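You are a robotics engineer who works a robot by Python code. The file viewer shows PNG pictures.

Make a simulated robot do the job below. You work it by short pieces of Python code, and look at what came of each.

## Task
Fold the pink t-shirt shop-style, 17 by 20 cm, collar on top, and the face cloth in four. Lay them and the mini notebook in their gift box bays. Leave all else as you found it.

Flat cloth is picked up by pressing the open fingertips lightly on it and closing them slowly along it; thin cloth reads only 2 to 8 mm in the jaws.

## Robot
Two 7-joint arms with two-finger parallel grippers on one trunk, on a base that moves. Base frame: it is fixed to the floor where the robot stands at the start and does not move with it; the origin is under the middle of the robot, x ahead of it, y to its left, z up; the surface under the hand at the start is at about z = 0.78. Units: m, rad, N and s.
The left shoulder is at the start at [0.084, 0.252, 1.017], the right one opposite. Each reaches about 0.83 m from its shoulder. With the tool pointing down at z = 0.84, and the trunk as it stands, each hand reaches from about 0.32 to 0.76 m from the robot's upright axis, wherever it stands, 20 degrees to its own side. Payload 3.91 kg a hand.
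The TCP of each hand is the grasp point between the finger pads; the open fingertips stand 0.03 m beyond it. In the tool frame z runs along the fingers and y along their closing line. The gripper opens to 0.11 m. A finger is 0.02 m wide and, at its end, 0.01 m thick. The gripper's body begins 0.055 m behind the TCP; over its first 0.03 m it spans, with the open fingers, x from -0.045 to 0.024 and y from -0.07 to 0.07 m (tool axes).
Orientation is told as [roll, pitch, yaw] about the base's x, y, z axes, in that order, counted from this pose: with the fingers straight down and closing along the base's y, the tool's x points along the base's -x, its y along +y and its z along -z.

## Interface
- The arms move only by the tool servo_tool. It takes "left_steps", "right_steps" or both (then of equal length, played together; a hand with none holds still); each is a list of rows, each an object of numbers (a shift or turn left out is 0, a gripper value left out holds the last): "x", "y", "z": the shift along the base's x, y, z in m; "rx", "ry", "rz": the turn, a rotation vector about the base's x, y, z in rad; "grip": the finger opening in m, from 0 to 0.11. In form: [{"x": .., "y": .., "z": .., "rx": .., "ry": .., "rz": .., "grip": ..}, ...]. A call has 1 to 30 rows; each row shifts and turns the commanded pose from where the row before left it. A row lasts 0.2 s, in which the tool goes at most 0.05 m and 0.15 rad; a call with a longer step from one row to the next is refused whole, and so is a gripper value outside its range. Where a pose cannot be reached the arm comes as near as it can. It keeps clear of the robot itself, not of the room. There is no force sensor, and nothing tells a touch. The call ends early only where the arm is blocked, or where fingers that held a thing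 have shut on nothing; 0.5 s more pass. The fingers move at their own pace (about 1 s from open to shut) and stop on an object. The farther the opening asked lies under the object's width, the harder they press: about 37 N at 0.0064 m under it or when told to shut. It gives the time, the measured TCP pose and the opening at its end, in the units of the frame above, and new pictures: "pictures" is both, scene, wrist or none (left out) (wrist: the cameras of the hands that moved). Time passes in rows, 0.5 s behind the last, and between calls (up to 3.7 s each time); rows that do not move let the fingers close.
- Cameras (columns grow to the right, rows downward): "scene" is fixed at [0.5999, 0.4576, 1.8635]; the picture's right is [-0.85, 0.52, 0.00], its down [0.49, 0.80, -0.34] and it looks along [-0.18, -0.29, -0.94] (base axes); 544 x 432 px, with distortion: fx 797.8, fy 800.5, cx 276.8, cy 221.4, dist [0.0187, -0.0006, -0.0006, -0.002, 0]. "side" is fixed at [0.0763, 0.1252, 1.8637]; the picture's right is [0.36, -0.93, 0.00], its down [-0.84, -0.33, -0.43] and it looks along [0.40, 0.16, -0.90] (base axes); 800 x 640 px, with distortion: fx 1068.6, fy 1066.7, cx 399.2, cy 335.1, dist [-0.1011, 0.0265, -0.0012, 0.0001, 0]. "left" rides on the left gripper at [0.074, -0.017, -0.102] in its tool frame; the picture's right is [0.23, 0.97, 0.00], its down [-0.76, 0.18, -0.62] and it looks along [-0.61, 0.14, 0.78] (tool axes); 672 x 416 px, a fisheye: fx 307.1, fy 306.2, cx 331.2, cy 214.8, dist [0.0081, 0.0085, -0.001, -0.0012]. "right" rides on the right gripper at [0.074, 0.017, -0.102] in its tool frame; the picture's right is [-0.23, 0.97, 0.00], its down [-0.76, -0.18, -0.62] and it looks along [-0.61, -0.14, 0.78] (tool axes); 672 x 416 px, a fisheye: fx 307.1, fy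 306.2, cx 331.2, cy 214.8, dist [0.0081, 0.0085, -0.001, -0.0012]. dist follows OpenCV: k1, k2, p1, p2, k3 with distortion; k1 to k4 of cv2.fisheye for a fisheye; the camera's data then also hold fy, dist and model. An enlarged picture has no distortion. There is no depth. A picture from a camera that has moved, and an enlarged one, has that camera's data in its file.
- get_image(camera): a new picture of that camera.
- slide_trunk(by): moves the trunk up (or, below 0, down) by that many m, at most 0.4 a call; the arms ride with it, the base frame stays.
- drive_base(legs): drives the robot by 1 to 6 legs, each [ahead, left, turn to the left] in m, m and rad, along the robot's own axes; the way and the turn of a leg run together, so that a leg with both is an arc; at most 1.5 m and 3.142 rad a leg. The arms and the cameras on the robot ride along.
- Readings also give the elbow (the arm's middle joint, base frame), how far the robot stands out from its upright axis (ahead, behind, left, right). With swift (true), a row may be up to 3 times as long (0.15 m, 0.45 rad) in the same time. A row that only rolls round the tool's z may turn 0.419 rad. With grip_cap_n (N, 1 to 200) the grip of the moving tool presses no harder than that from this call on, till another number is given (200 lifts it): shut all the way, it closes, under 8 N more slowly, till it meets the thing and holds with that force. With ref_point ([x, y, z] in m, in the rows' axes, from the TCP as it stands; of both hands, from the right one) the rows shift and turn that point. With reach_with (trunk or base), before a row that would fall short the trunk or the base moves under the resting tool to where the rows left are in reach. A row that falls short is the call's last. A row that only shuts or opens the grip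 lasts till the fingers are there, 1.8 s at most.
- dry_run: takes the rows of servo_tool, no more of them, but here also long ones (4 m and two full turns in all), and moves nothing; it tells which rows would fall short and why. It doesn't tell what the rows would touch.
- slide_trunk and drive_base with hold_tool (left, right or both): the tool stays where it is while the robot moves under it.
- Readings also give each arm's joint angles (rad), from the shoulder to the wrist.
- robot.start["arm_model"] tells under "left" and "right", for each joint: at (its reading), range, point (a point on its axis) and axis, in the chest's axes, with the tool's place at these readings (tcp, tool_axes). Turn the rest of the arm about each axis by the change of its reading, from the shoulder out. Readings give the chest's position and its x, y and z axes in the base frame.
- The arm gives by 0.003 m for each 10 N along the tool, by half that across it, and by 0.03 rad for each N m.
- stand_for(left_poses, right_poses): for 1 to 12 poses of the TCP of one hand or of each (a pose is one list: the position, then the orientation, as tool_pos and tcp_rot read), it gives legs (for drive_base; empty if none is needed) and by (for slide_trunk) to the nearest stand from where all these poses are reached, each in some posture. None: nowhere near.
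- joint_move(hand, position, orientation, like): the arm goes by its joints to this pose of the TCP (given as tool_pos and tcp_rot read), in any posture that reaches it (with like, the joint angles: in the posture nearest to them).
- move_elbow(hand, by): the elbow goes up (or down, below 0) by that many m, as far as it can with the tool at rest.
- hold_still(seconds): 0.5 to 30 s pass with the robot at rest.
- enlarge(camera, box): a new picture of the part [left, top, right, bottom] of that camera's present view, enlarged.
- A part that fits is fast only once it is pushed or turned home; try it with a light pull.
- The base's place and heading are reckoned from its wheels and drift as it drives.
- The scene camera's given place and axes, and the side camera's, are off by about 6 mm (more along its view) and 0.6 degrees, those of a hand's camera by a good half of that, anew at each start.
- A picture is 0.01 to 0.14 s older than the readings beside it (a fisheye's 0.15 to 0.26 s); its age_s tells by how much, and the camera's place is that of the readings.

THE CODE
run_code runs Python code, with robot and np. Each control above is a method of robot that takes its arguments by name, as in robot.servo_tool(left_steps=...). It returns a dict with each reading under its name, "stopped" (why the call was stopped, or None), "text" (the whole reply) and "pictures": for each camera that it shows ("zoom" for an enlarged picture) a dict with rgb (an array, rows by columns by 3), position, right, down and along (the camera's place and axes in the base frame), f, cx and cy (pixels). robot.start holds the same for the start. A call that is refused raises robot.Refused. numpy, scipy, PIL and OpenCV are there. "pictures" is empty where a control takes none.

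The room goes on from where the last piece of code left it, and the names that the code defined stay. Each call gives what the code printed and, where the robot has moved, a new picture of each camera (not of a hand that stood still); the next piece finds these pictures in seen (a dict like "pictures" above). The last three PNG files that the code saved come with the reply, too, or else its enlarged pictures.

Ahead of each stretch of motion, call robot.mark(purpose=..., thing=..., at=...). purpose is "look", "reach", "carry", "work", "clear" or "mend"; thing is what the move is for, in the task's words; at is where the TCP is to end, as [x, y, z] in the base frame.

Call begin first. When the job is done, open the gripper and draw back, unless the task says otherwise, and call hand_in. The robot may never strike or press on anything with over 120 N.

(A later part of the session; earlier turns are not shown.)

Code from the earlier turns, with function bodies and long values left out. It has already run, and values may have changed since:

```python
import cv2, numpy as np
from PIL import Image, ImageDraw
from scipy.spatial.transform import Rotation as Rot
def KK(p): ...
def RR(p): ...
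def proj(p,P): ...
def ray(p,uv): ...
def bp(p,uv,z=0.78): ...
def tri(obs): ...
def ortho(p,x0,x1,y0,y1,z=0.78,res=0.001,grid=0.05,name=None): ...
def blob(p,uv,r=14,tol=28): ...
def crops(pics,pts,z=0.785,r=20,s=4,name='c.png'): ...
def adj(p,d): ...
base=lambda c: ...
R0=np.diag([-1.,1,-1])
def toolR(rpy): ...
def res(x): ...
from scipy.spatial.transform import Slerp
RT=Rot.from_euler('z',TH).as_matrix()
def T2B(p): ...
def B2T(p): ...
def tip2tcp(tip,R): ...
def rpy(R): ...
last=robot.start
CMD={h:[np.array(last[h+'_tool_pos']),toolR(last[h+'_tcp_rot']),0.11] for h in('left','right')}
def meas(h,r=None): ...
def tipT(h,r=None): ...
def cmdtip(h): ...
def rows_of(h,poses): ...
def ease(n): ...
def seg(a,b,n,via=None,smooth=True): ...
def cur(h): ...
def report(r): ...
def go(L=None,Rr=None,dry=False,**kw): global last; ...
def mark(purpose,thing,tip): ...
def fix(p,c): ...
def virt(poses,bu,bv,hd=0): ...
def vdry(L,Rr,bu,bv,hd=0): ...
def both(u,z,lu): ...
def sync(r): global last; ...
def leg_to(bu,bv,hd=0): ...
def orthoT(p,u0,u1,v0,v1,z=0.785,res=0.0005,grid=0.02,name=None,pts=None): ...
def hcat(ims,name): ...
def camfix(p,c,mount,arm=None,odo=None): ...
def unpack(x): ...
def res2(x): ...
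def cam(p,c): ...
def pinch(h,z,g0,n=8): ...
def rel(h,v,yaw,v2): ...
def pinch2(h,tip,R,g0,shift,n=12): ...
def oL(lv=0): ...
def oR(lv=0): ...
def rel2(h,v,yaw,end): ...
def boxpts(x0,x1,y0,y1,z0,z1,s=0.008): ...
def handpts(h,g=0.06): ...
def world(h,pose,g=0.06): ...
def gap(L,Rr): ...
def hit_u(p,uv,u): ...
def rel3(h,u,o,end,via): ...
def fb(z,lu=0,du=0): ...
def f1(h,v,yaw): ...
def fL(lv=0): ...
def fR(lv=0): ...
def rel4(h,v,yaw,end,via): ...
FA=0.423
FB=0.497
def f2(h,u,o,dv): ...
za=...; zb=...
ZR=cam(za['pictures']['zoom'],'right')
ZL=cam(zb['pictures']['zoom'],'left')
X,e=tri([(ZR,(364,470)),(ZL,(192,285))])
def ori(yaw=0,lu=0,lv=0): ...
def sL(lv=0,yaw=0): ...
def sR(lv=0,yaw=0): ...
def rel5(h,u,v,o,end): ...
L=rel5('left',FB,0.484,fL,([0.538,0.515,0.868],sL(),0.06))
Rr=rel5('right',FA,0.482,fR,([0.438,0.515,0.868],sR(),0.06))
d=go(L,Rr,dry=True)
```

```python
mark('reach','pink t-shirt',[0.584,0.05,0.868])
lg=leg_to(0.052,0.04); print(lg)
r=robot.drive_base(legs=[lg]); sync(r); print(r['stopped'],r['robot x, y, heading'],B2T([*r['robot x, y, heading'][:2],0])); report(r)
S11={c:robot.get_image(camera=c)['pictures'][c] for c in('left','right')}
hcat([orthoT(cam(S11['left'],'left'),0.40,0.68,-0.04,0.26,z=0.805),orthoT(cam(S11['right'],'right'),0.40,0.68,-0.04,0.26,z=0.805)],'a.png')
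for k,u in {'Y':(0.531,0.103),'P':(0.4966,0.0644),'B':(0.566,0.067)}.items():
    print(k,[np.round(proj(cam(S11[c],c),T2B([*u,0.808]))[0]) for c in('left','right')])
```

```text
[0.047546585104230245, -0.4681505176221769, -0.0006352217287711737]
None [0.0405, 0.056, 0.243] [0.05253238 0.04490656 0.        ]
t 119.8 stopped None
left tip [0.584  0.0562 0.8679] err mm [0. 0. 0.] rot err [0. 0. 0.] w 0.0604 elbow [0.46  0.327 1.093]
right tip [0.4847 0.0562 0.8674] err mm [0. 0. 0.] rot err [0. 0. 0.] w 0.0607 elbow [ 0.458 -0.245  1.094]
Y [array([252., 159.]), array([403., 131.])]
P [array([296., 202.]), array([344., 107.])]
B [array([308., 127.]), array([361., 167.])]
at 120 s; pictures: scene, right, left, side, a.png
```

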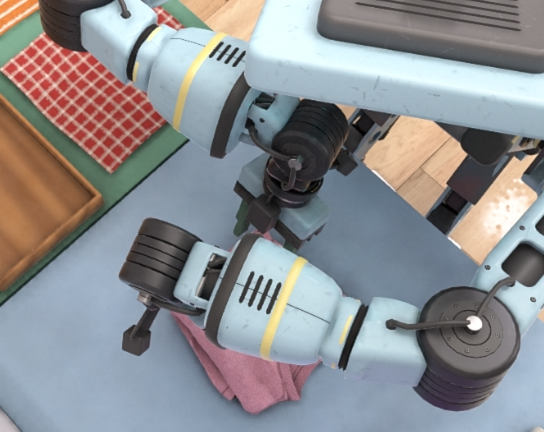

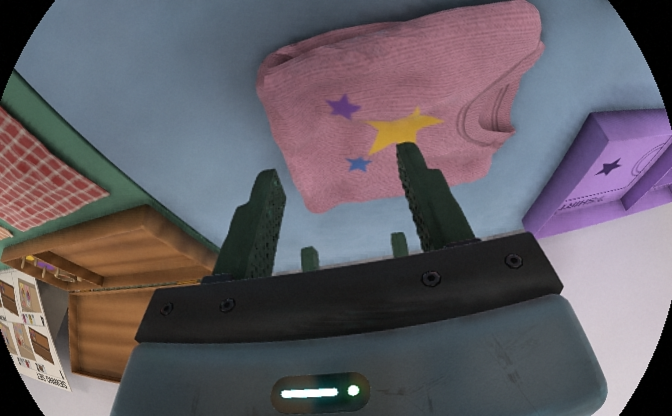

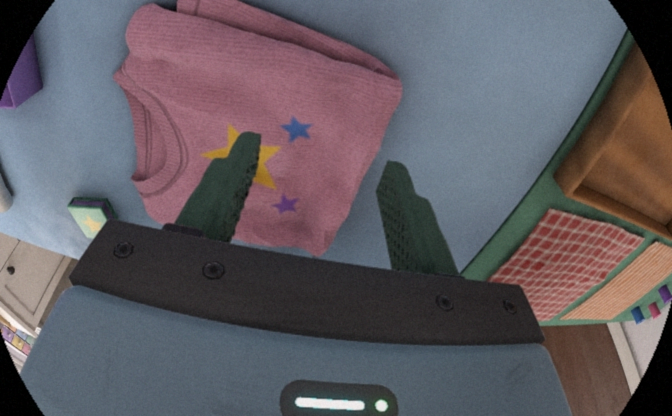

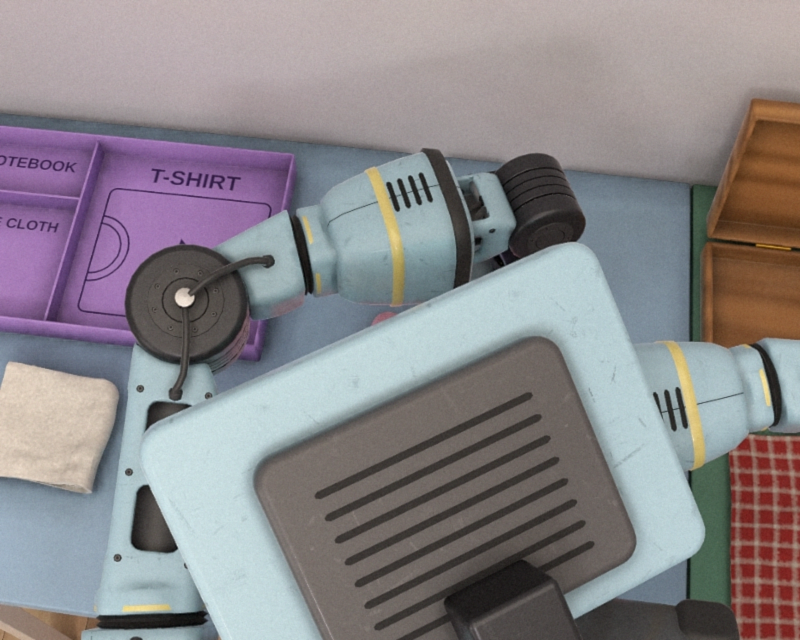

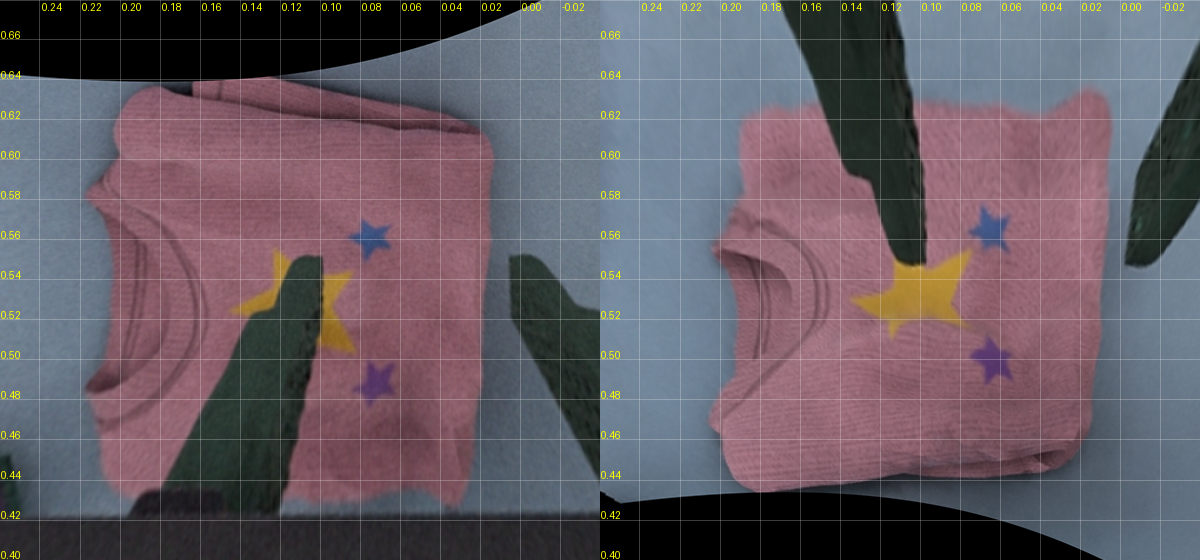

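```python
tl=[0.584,0.058,0.7895]; tr=[0.485,0.0625,0.791]
mark('reach','pink t-shirt',tl)
r=go(seg(cur('left'),(tl,sL(),None),8),seg(cur('right'),(tr,sR(),None),8))
eL=tipT('left')[2]-tl[2]; eR=tipT('right')[2]-tr[2]
if 0.0012<eL<0.008 and 0.0012<eR<0.008:
    tl[2]=tipT('left')[2]-0.003; tr[2]=tipT('right')[2]-0.003
    mark('work','pink t-shirt',[0.584,0.08,0.79])
    r=go(pinch2('left',tl,sL(),0.06,[0,0.024,0],15),pinch2('right',tr,sR(),0.06,[0,0.024,0],15))
za=robot.enlarge(camera='right',box=[230,30,450,250]); zb=robot.enlarge(camera='left',box=[220,10,440,230])
```

```text
t 122.0 stopped None
left tip [0.5833 0.0579 0.7934] err mm [-0.8 -0.2  3.9] rot err [ 0.004 -0.003 -0.004] w 0.0595 elbow [0.467 0.33  1.055]
right tip [0.4841 0.0627 0.795 ] err mm [-1.   0.2  4. ] rot err [ 0.003 -0.003 -0.005] w 0.0597 elbow [ 0.468 -0.233  1.049]
t 125.4 stopped None
left tip [0.5828 0.0815 0.795 ] err mm [-1.2 -0.3  4.6] rot err [-0.008 -0.002 -0.005] w 0.01 elbow [0.463 0.354 1.054]
right tip [0.4839 0.0871 0.797 ] err mm [-1.3  0.7  4.9] rot err [ 0.001 -0.005 -0.003] w 0.0107 elbow [ 0.469 -0.207  1.05 ]
at 126 s; pictures: scene, right, left, side, 157_zoom.png, 158_zoom.png
```

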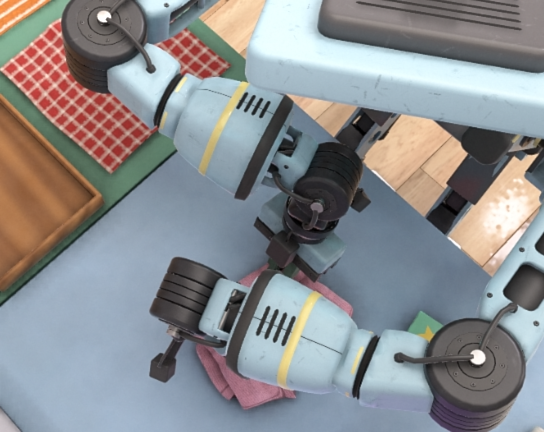

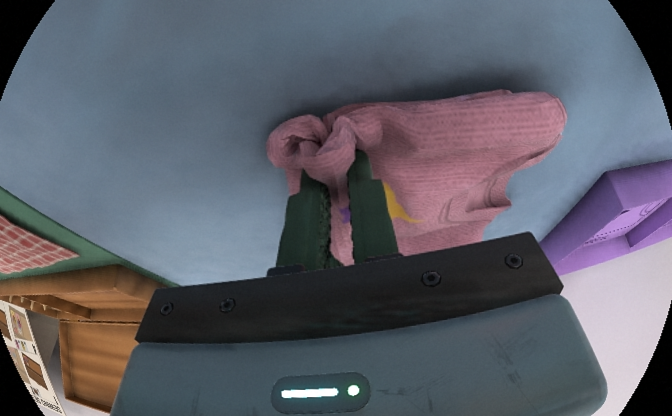

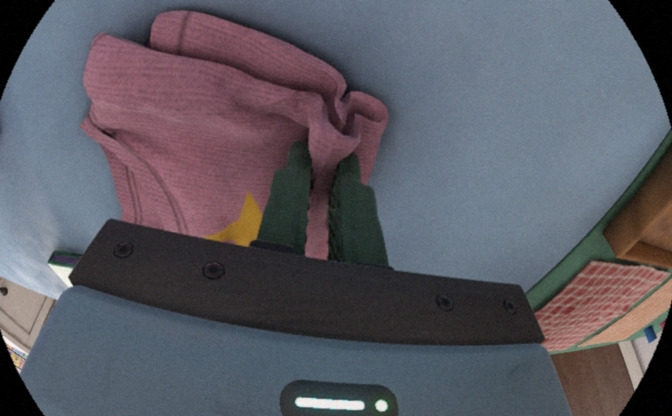

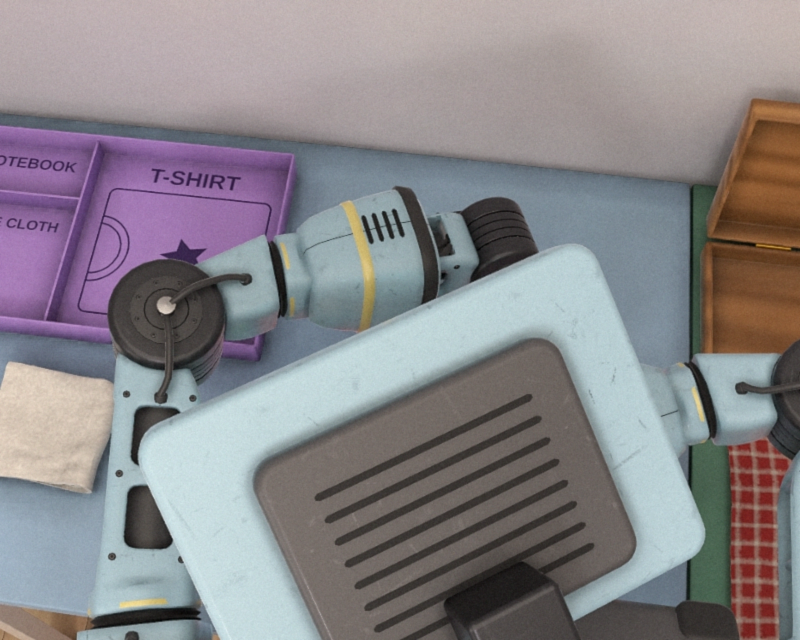

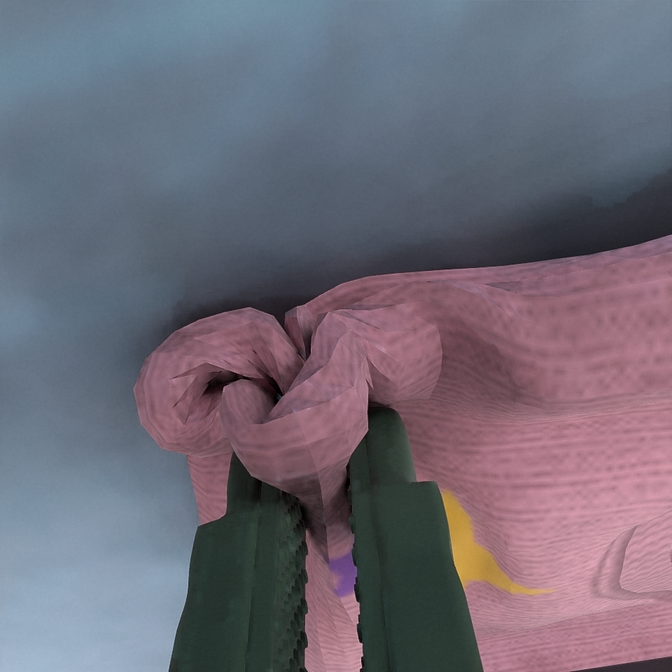

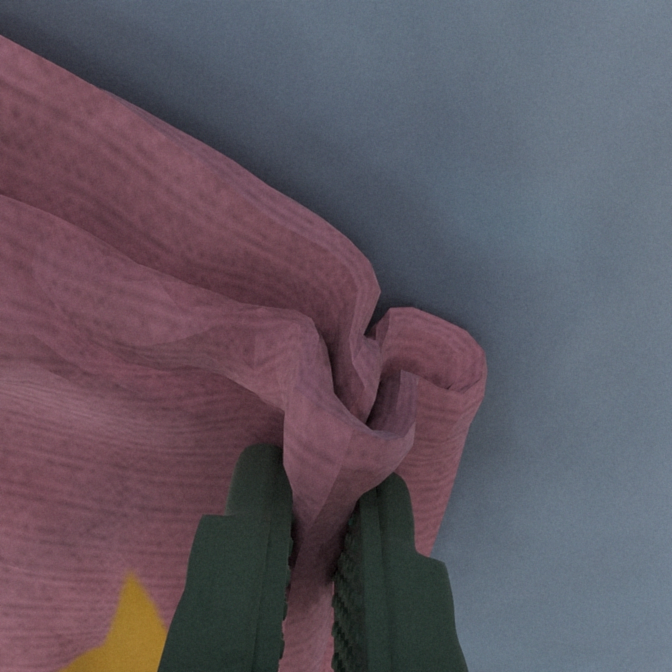

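```python
def lift(h,u,o,v0):
    return seg(cur(h),([u+0.085,v0+0.055,0.992],o(-8),None),20,via=[[u,v0+0.04,0.86],[u,v0+0.06,0.99],[u+0.01,v0+0.058,0.995]])
L=lift('left',0.584,sL,0.082); Rr=lift('right',0.485,sR,0.0865)
print(gap(L,Rr).min()); d=go(L,Rr,dry=True)
if 'every row' in d['text']:
    mark('carry','pink t-shirt',[0.669,0.137,0.992]); r=go(L,Rr)
    za=robot.enlarge(camera='right',box=[200,0,480,240]); zb=robot.enlarge(camera='left',box=[190,0,470,240])
```

```text
0.035
[(np.float64(0.02), np.float64(0.009)), (np.float64(0.02), np.float64(0.009))] every row is in reach
t 133.4 stopped None
left tip [0.6681 0.139  0.9919] err mm [-1.   2.1 -0. ] rot err [-0.004 -0.004 -0.004] w 0.0098 elbow [0.447 0.285 1.138]
right tip [0.5699 0.1428 0.9924] err mm [-0.2  1.3  0.4] rot err [-0.    -0.003  0.   ] w 0.0103 elbow [ 0.453 -0.185  1.12 ]
at 133 s; pictures: scene, right, left, side, 162_zoom.png, 163_zoom.png
```

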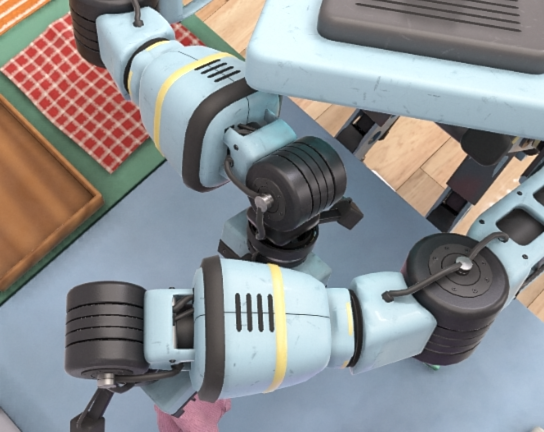

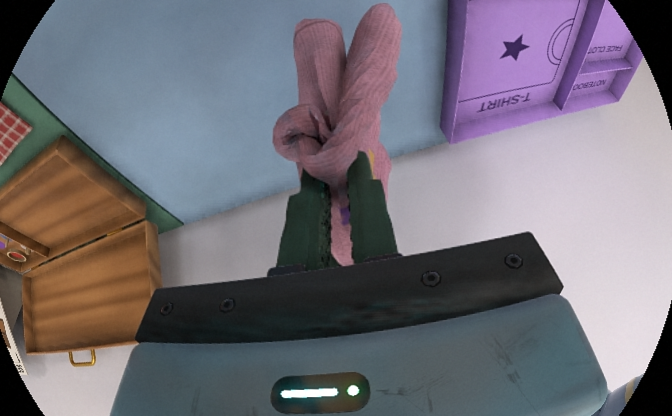

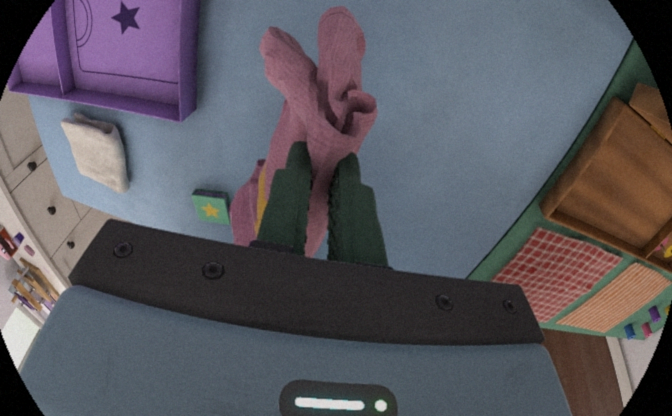

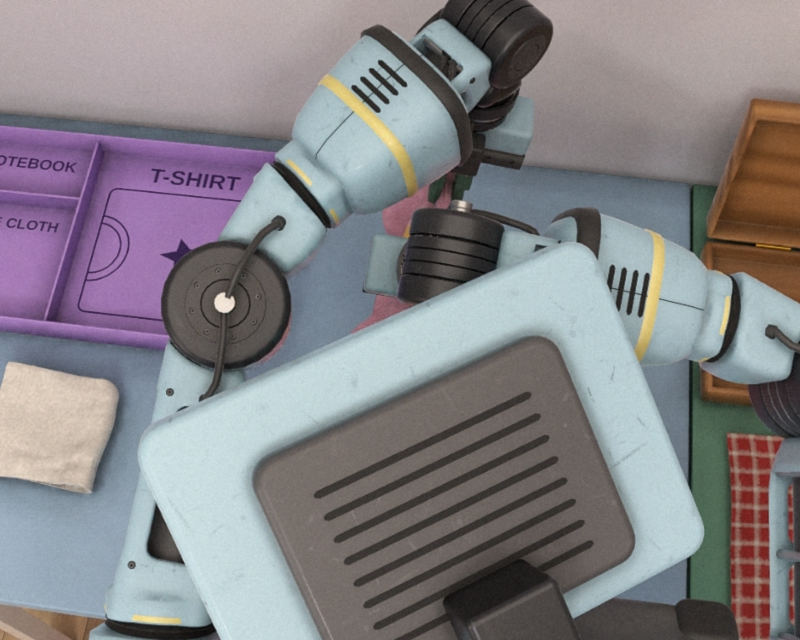

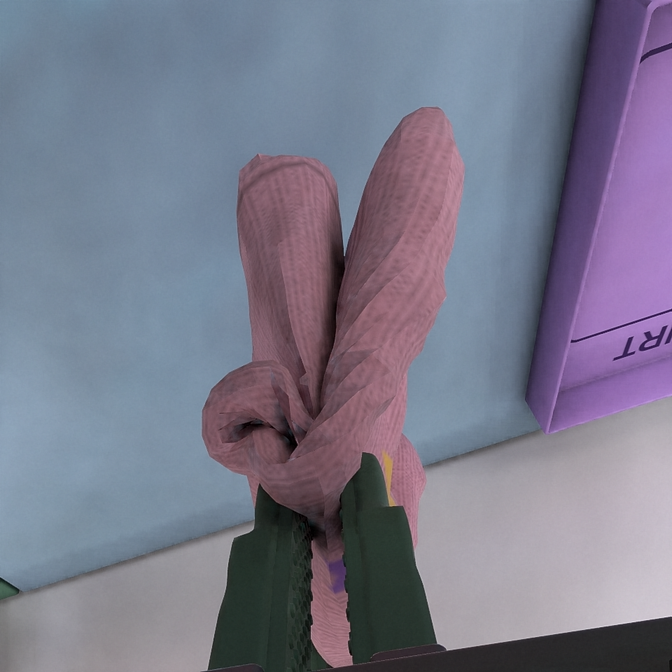

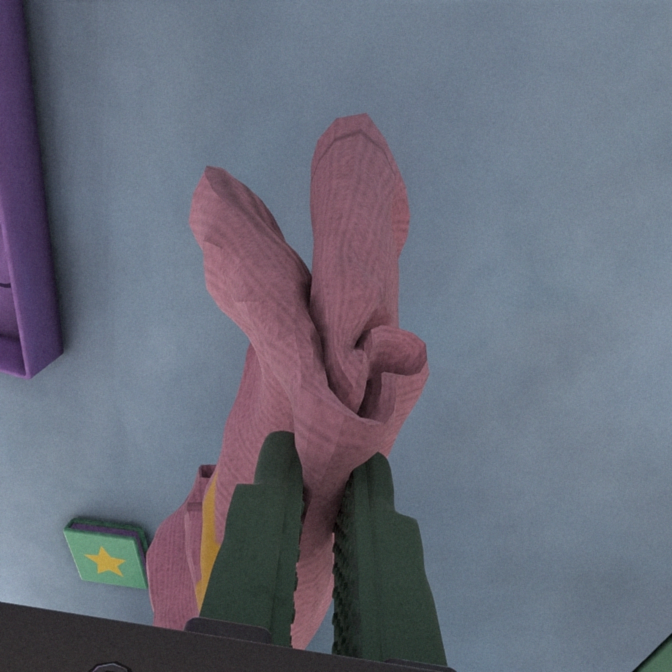

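```python
mark('carry','pink t-shirt',[0.724,0.51,0.992])
lg=leg_to(0.108,0.42); print(lg)
r=robot.drive_base(legs=[lg]); sync(r); print(r['stopped'],r['robot x, y, heading'],B2T([*r['robot x, y, heading'][:2],0])); report(r)
S12={c:robot.get_image(camera=c)['pictures'][c] for c in('left','right')}
hcat([orthoT(cam(S12['left'],'left'),0.50,0.88,0.28,0.76,z=0.786,res=0.0007),orthoT(cam(S12['right'],'right'),0.50,0.88,0.28,0.76,z=0.786,res=0.0007)],'a.png')
```

```text
[0.05667102486679356, 0.37469432556449184, -0.005635221728771178]
None [0.0104, 0.4323, 0.225] [0.11176033 0.41773326 0.        ]
t 137.5 stopped None
left tip [0.7289 0.5026 0.992 ] err mm [0. 0. 0.] rot err [0. 0. 0.] w 0.0098 elbow [0.509 0.652 1.138]
right tip [0.6301 0.5076 0.9921] err mm [0. 0. 0.] rot err [0. 0. 0.] w 0.0103 elbow [0.511 0.182 1.12 ]
at 138 s; pictures: scene, right, left, side, a.png
```

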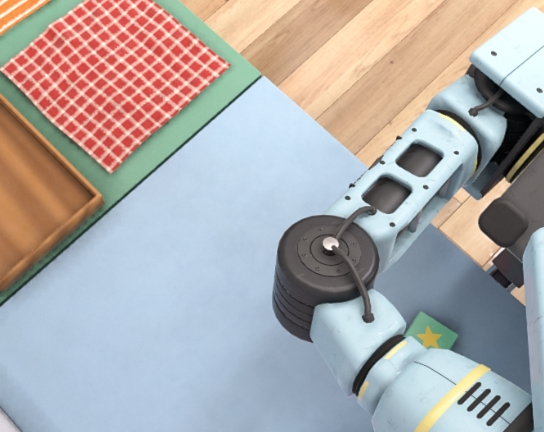

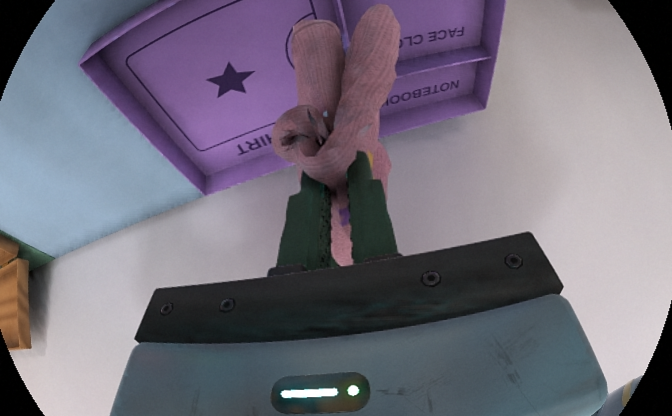

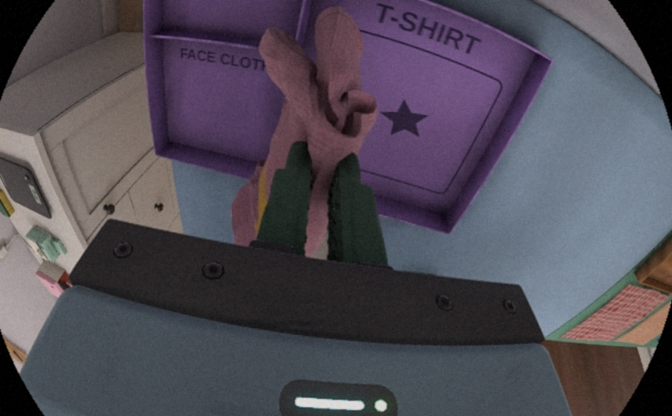

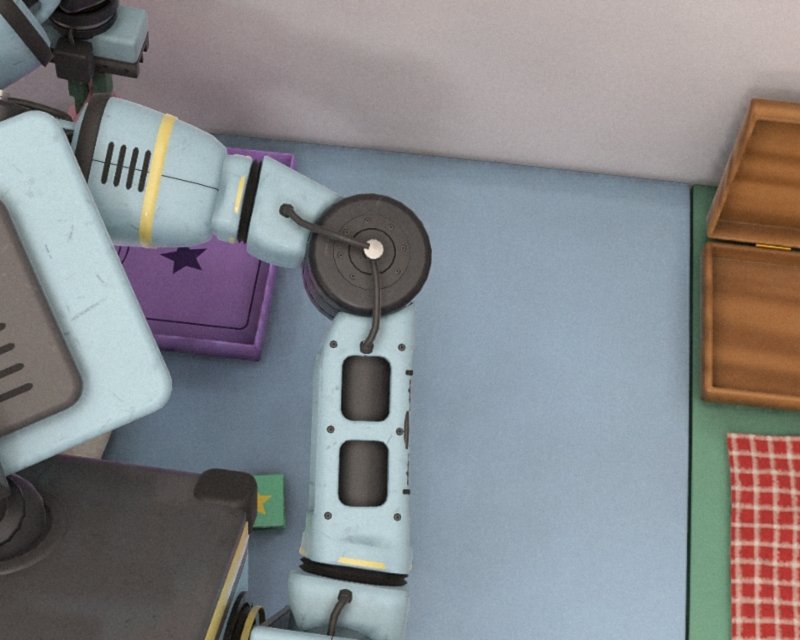

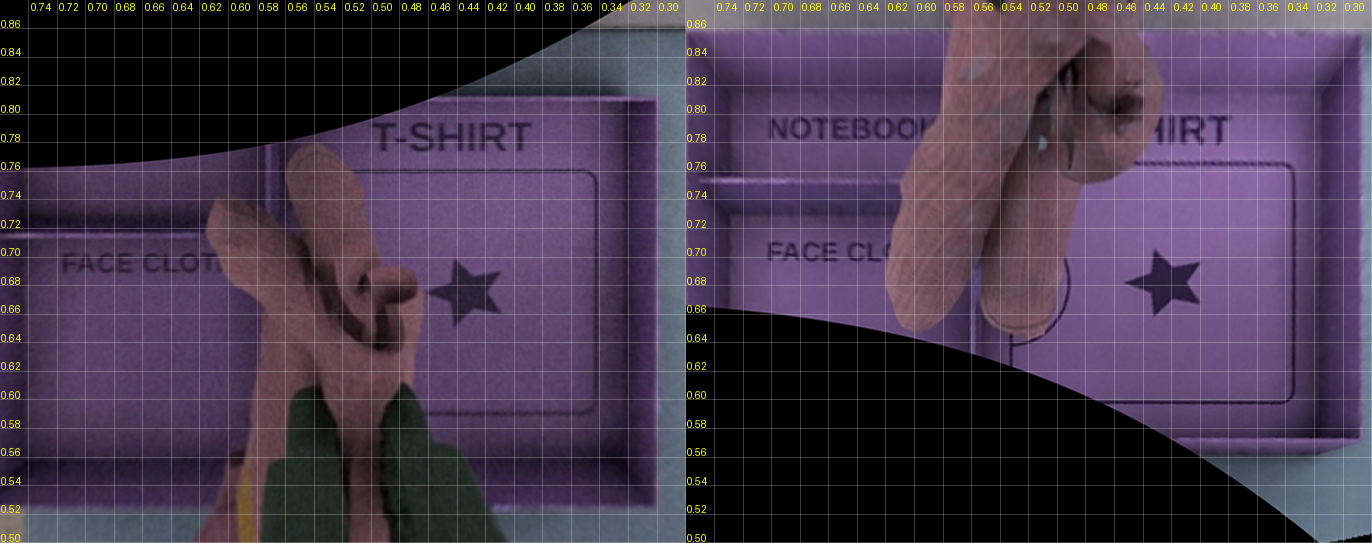

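```python
from scipy.interpolate import PchipInterpolator
def path(h,keys,n):
    """keys: list of (tip,R,grip); smooth path through them at even pace"""
    ks=[cur(h)]+keys; P=np.array([k[0] for k in ks],float)
    s=np.r_[0,np.cumsum(np.linalg.norm(np.diff(P,axis=0),axis=1)+1e-4)]; s/=s[-1]
    f=PchipInterpolator(s,P); S=Slerp(s,Rot.from_matrix([k[1] for k in ks]))
    G=[CMD[h][2]]
    for k in keys: G.append(G[-1] if k[2] is None else k[2])
    anyg=any(k[2] is not None for k in keys)
    return [(f(t),S(min(t,1.0)).as_matrix(),float(np.interp(t,s,G)) if anyg else None) for t in ease(n)]
def c1(h,u,o,dv,z):
    return path(h,[([u,0.474+dv,0.962],o(-8),None),([u,0.470+dv,0.92],o(-8),None),([u,0.461+dv,0.872],o(-7),None),([u,0.432+dv,0.832],o(-4),None),([u,0.400+dv,z],o(0),None)],24)
L=c1('left',0.728,sL,0.0,0.802); Rr=c1('right',0.629,sR,0.0045,0.804)
print(gap(L,Rr).min()); d=go(L,Rr,dry=True)
if 'every row' in d['text']:
    mark('carry','pink t-shirt',[0.728,0.40,0.802]); r=go(L,Rr)
    za=robot.enlarge(camera='right',box=[230,30,600,260]); zb=robot.enlarge(camera='left',box=[60,0,440,240])
```

```text
0.035
[(np.float64(0.012), np.float64(0.014)), (np.float64(0.012), np.float64(0.015))] every row is in reach
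t 143.7 stopped None
left tip [0.7274 0.4015 0.8043] err mm [-0.7  1.4  2.3] rot err [ 0.006 -0.002 -0.001] w 0.0098 elbow [0.527 0.613 1.038]
right tip [0.6291 0.405  0.8063] err mm [0.  0.4 2.2] rot err [ 0.006 -0.004 -0.   ] w 0.0103 elbow [0.521 0.096 1.028]
at 144 s; pictures: scene, right, left, side, 171_zoom.png, 172_zoom.png
```

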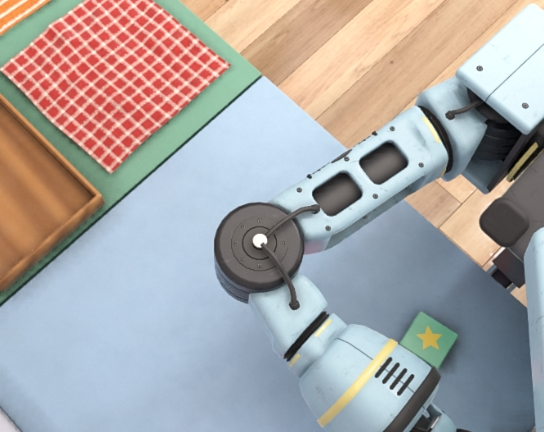

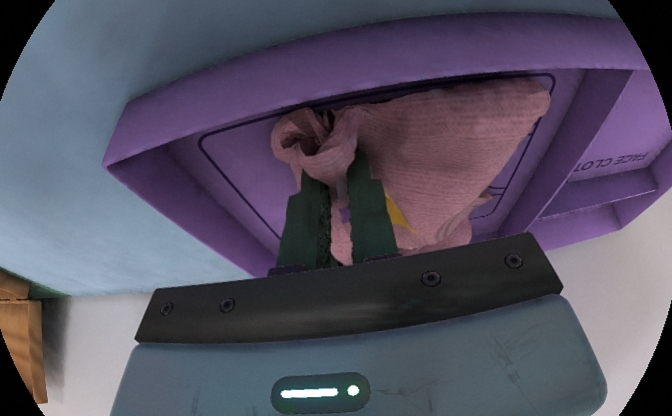

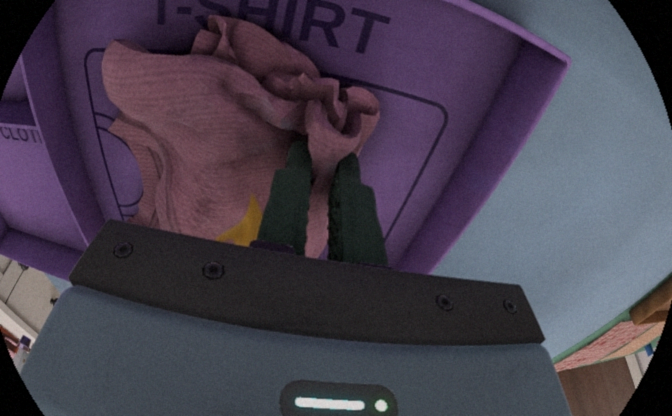

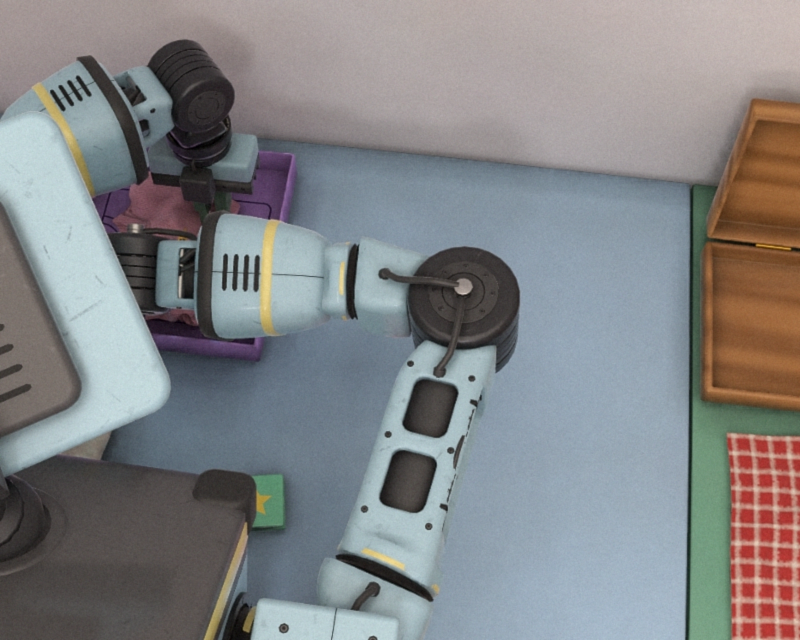

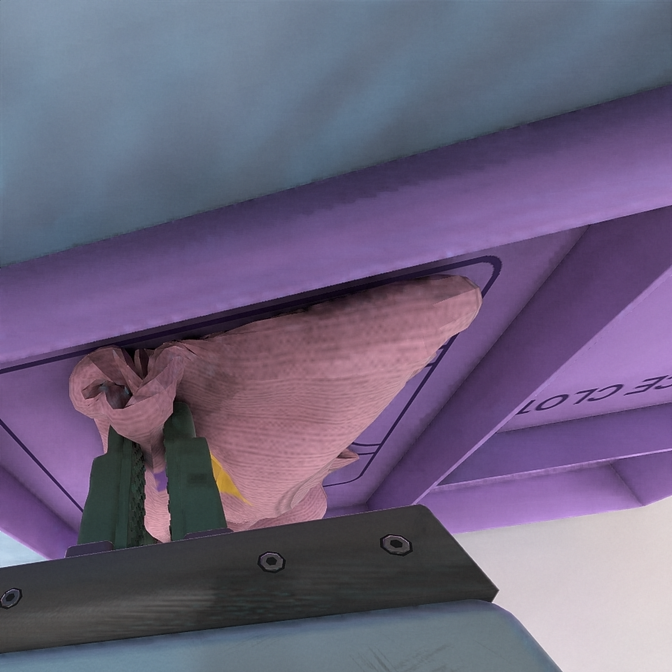

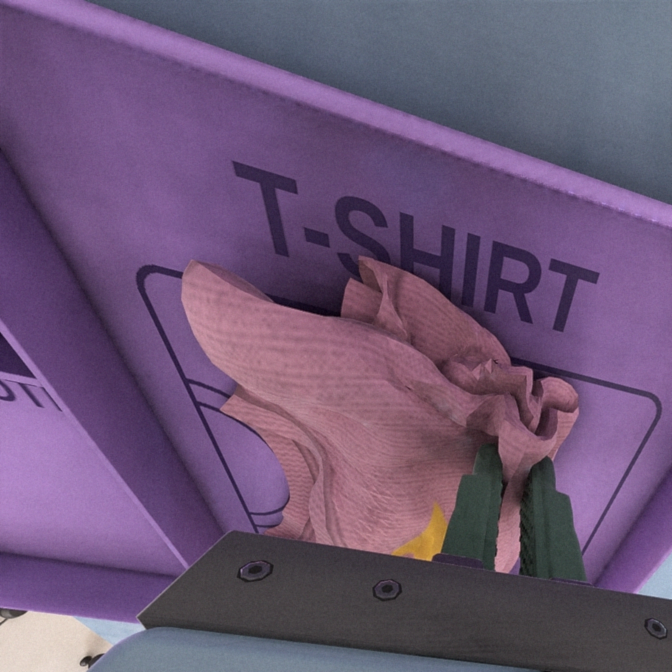

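```python
S13=dict(seen)
zl2=robot.enlarge(camera='left',box=[170,0,400,170])['pictures']['zoom']
zr2=robot.enlarge(camera='right',box=[260,70,470,200])['pictures']['zoom']
zsd=robot.enlarge(camera='side',box=[90,150,300,340])['pictures']['zoom']
hcat([orthoT(cam(zb['pictures']['zoom'],'left'),0.54,0.84,0.30,0.58,z=0.795),orthoT(cam(za['pictures']['zoom'],'right'),0.54,0.84,0.30,0.58,z=0.795)],'a.png')
Image.fromarray(zl2['rgb']).save('b.png'); Image.fromarray(zsd['rgb']).save('c.png')
```

```text
at 144 s; pictures: a.png, b.png, c.png
```

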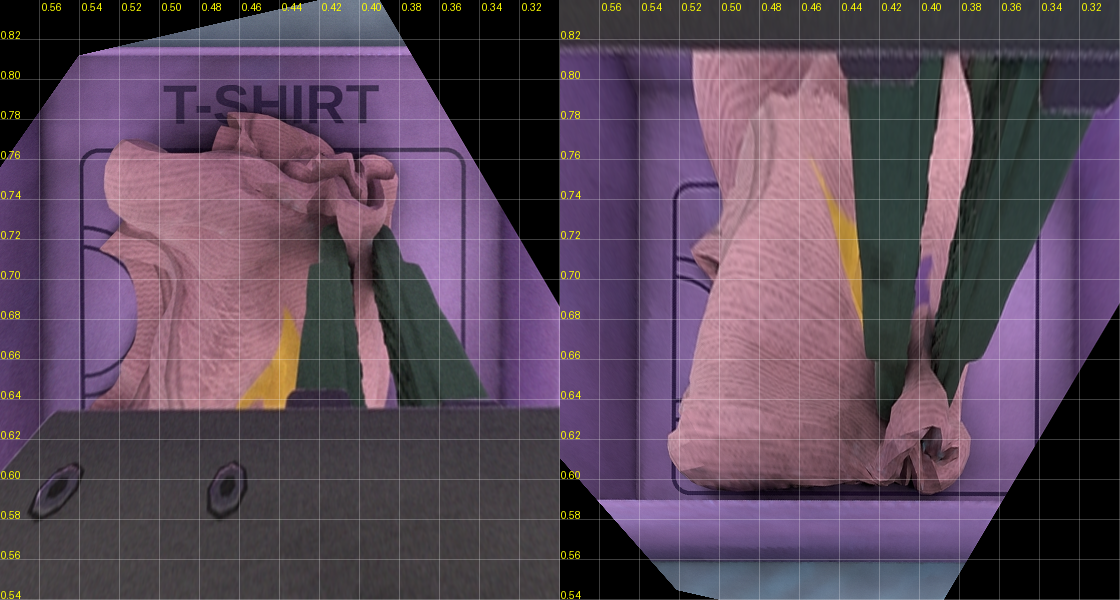

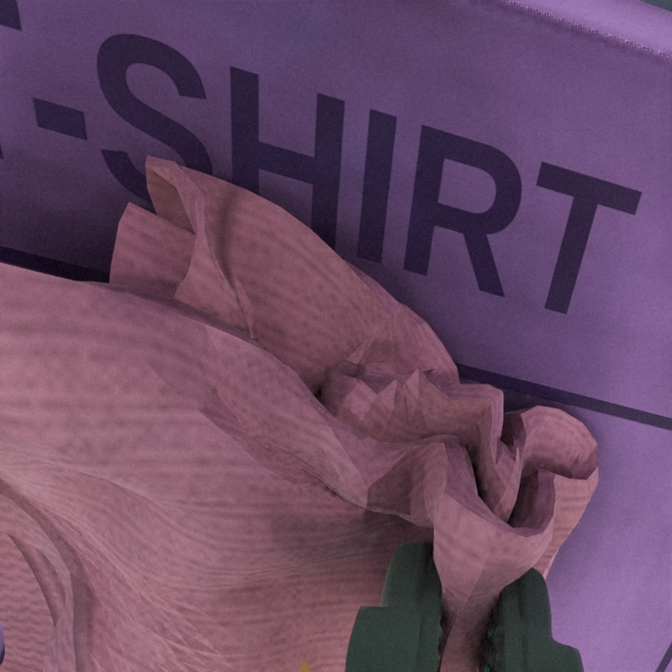

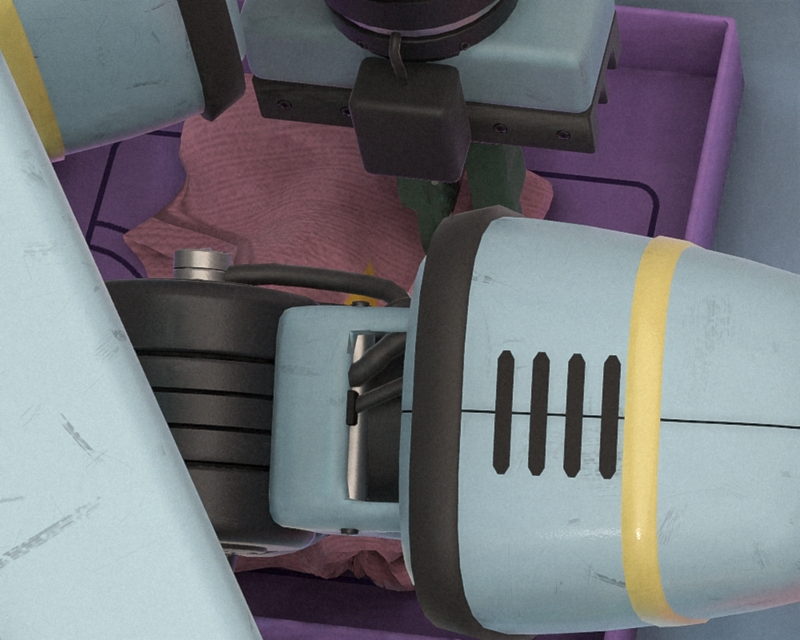

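```python
def spread(h,g1,shift,n=12):
    t,R,_=cur(h); g0=last[h+'_gripper_width']; shift=np.array(shift,float)
    return [(t+shift*k/n,R,g0+(g1-g0)*k/n) for k in range(1,n+1)]
mark('work','pink t-shirt',[0.728,0.375,0.798])
L=spread('left',0.06,[0,-0.025,-0.004]); Rr=spread('right',0.06,[0,-0.025,-0.004])
d=go(L,Rr,dry=True)
if 'every row' in d['text']:
    r=go(L,Rr)
    zl2=robot.enlarge(camera='left',box=[100,0,460,240])['pictures']['zoom']
    zr2=robot.enlarge(camera='right',box=[200,50,560,260])['pictures']['zoom']
```

```text
[(np.float64(0.002), np.float64(0.0)), (np.float64(0.002), np.float64(0.0))] every row is in reach
t 146.7 stopped None
left tip [0.7282 0.3769 0.8006] err mm [0.1 1.7 2.6] rot err [ 0.007 -0.    -0.001] w 0.0606 elbow [0.52  0.58  1.031]
right tip [0.6292 0.3807 0.8018] err mm [-0.   1.   1.7] rot err [ 0.006 -0.006  0.002] w 0.0605 elbow [0.514 0.073 1.028]
at 147 s; pictures: scene, right, left, side, 179_zoom.png, 180_zoom.png
```

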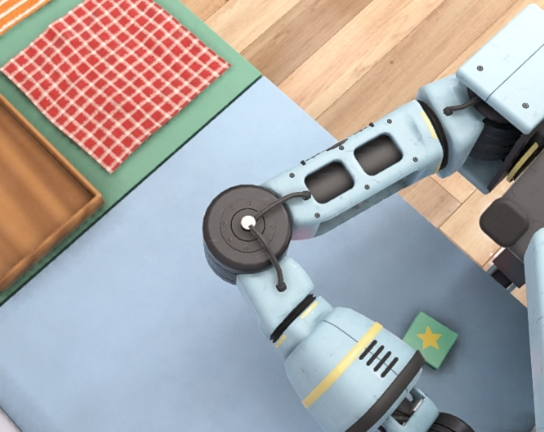

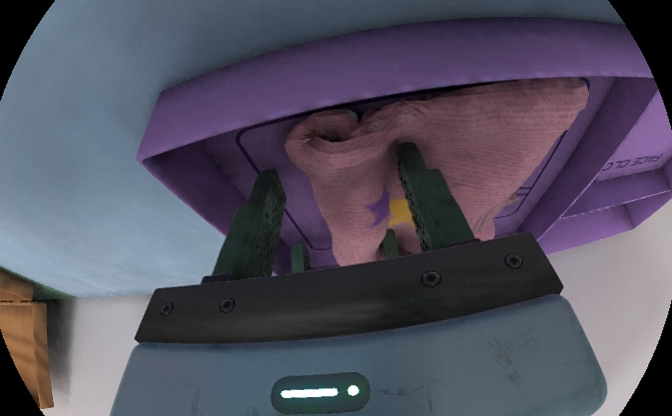

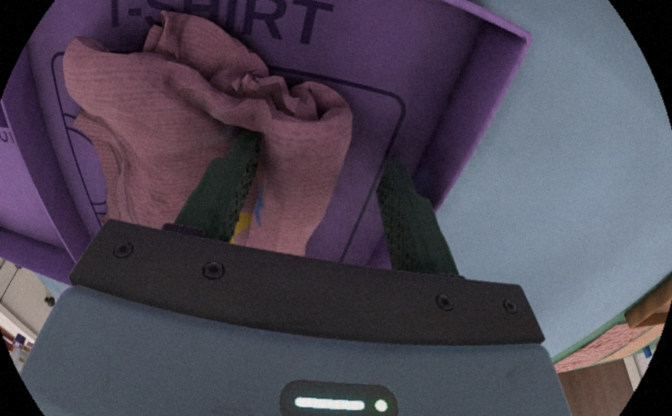

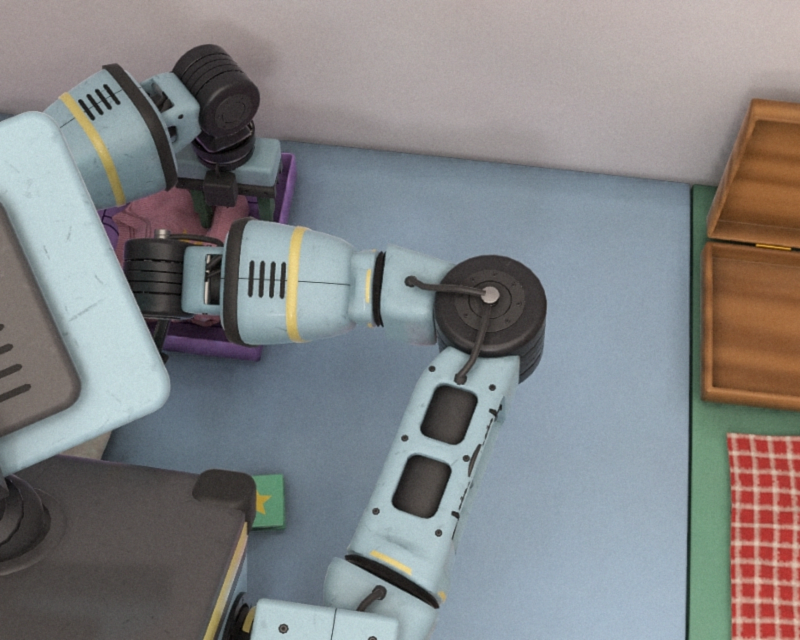

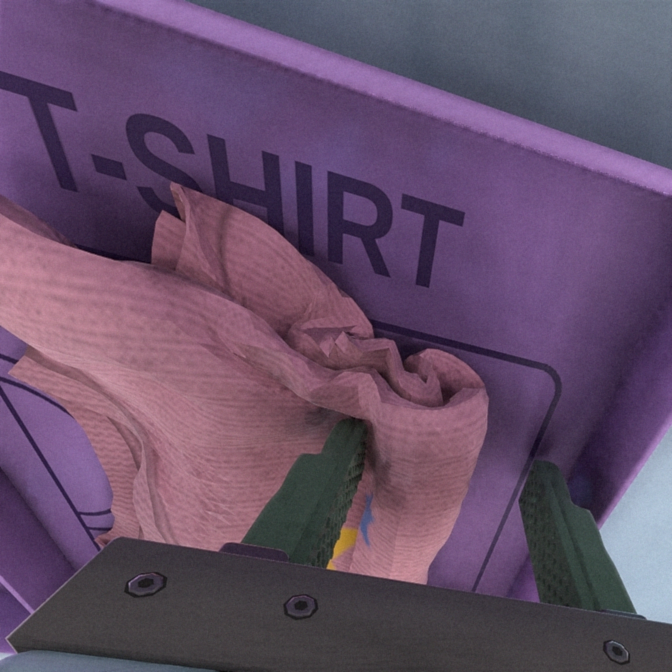

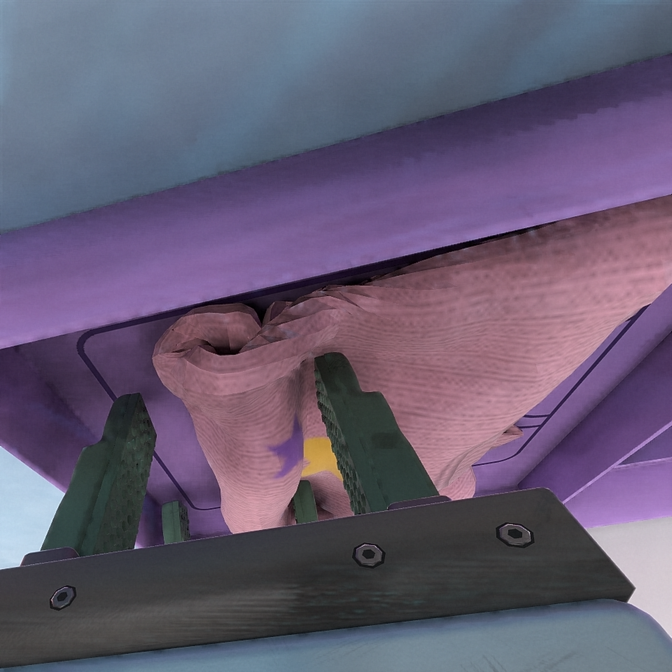

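```python
mark('clear','pink t-shirt',[0.728,0.39,0.885])
L=seg(cur('left'),([0.728,0.39,0.885],sL(),None),8,via=[[0.728,0.377,0.84]]); Rr=seg(cur('right'),([0.615,0.39,0.885],sR(),None),8,via=[[0.625,0.38,0.84]])
d=go(L,Rr,dry=True)
if 'every row' in d['text']:
    r=go(L,Rr)
    zl2=robot.enlarge(camera='left',box=[130,20,430,260])['pictures']['zoom']
    zr2=robot.enlarge(camera='right',box=[230,20,530,260])['pictures']['zoom']
    hcat([orthoT(cam(zl2,'left'),0.54,0.84,0.30,0.58,z=0.805),orthoT(cam(zr2,'right'),0.54,0.84,0.30,0.58,z=0.805)],'a.png')
    Image.fromarray(zl2['rgb']).save('b.png'); Image.fromarray(zr2['rgb']).save('c.png')
```

```text
[(np.float64(0.014), np.float64(0.0)), (np.float64(0.014), np.float64(0.0))] every row is in reach
t 148.9 stopped None
left tip [0.7279 0.3908 0.8854] err mm [-0.2  0.8  0.4] rot err [ 0.    -0.002 -0.002] w 0.0604 elbow [0.518 0.592 1.077]
right tip [0.6153 0.3912 0.8853] err mm [0.2 1.2 0.3] rot err [ 0.001 -0.004  0.002] w 0.0603 elbow [0.513 0.083 1.074]
at 149 s; pictures: scene, right, left, side, a.png, b.png, c.png
```

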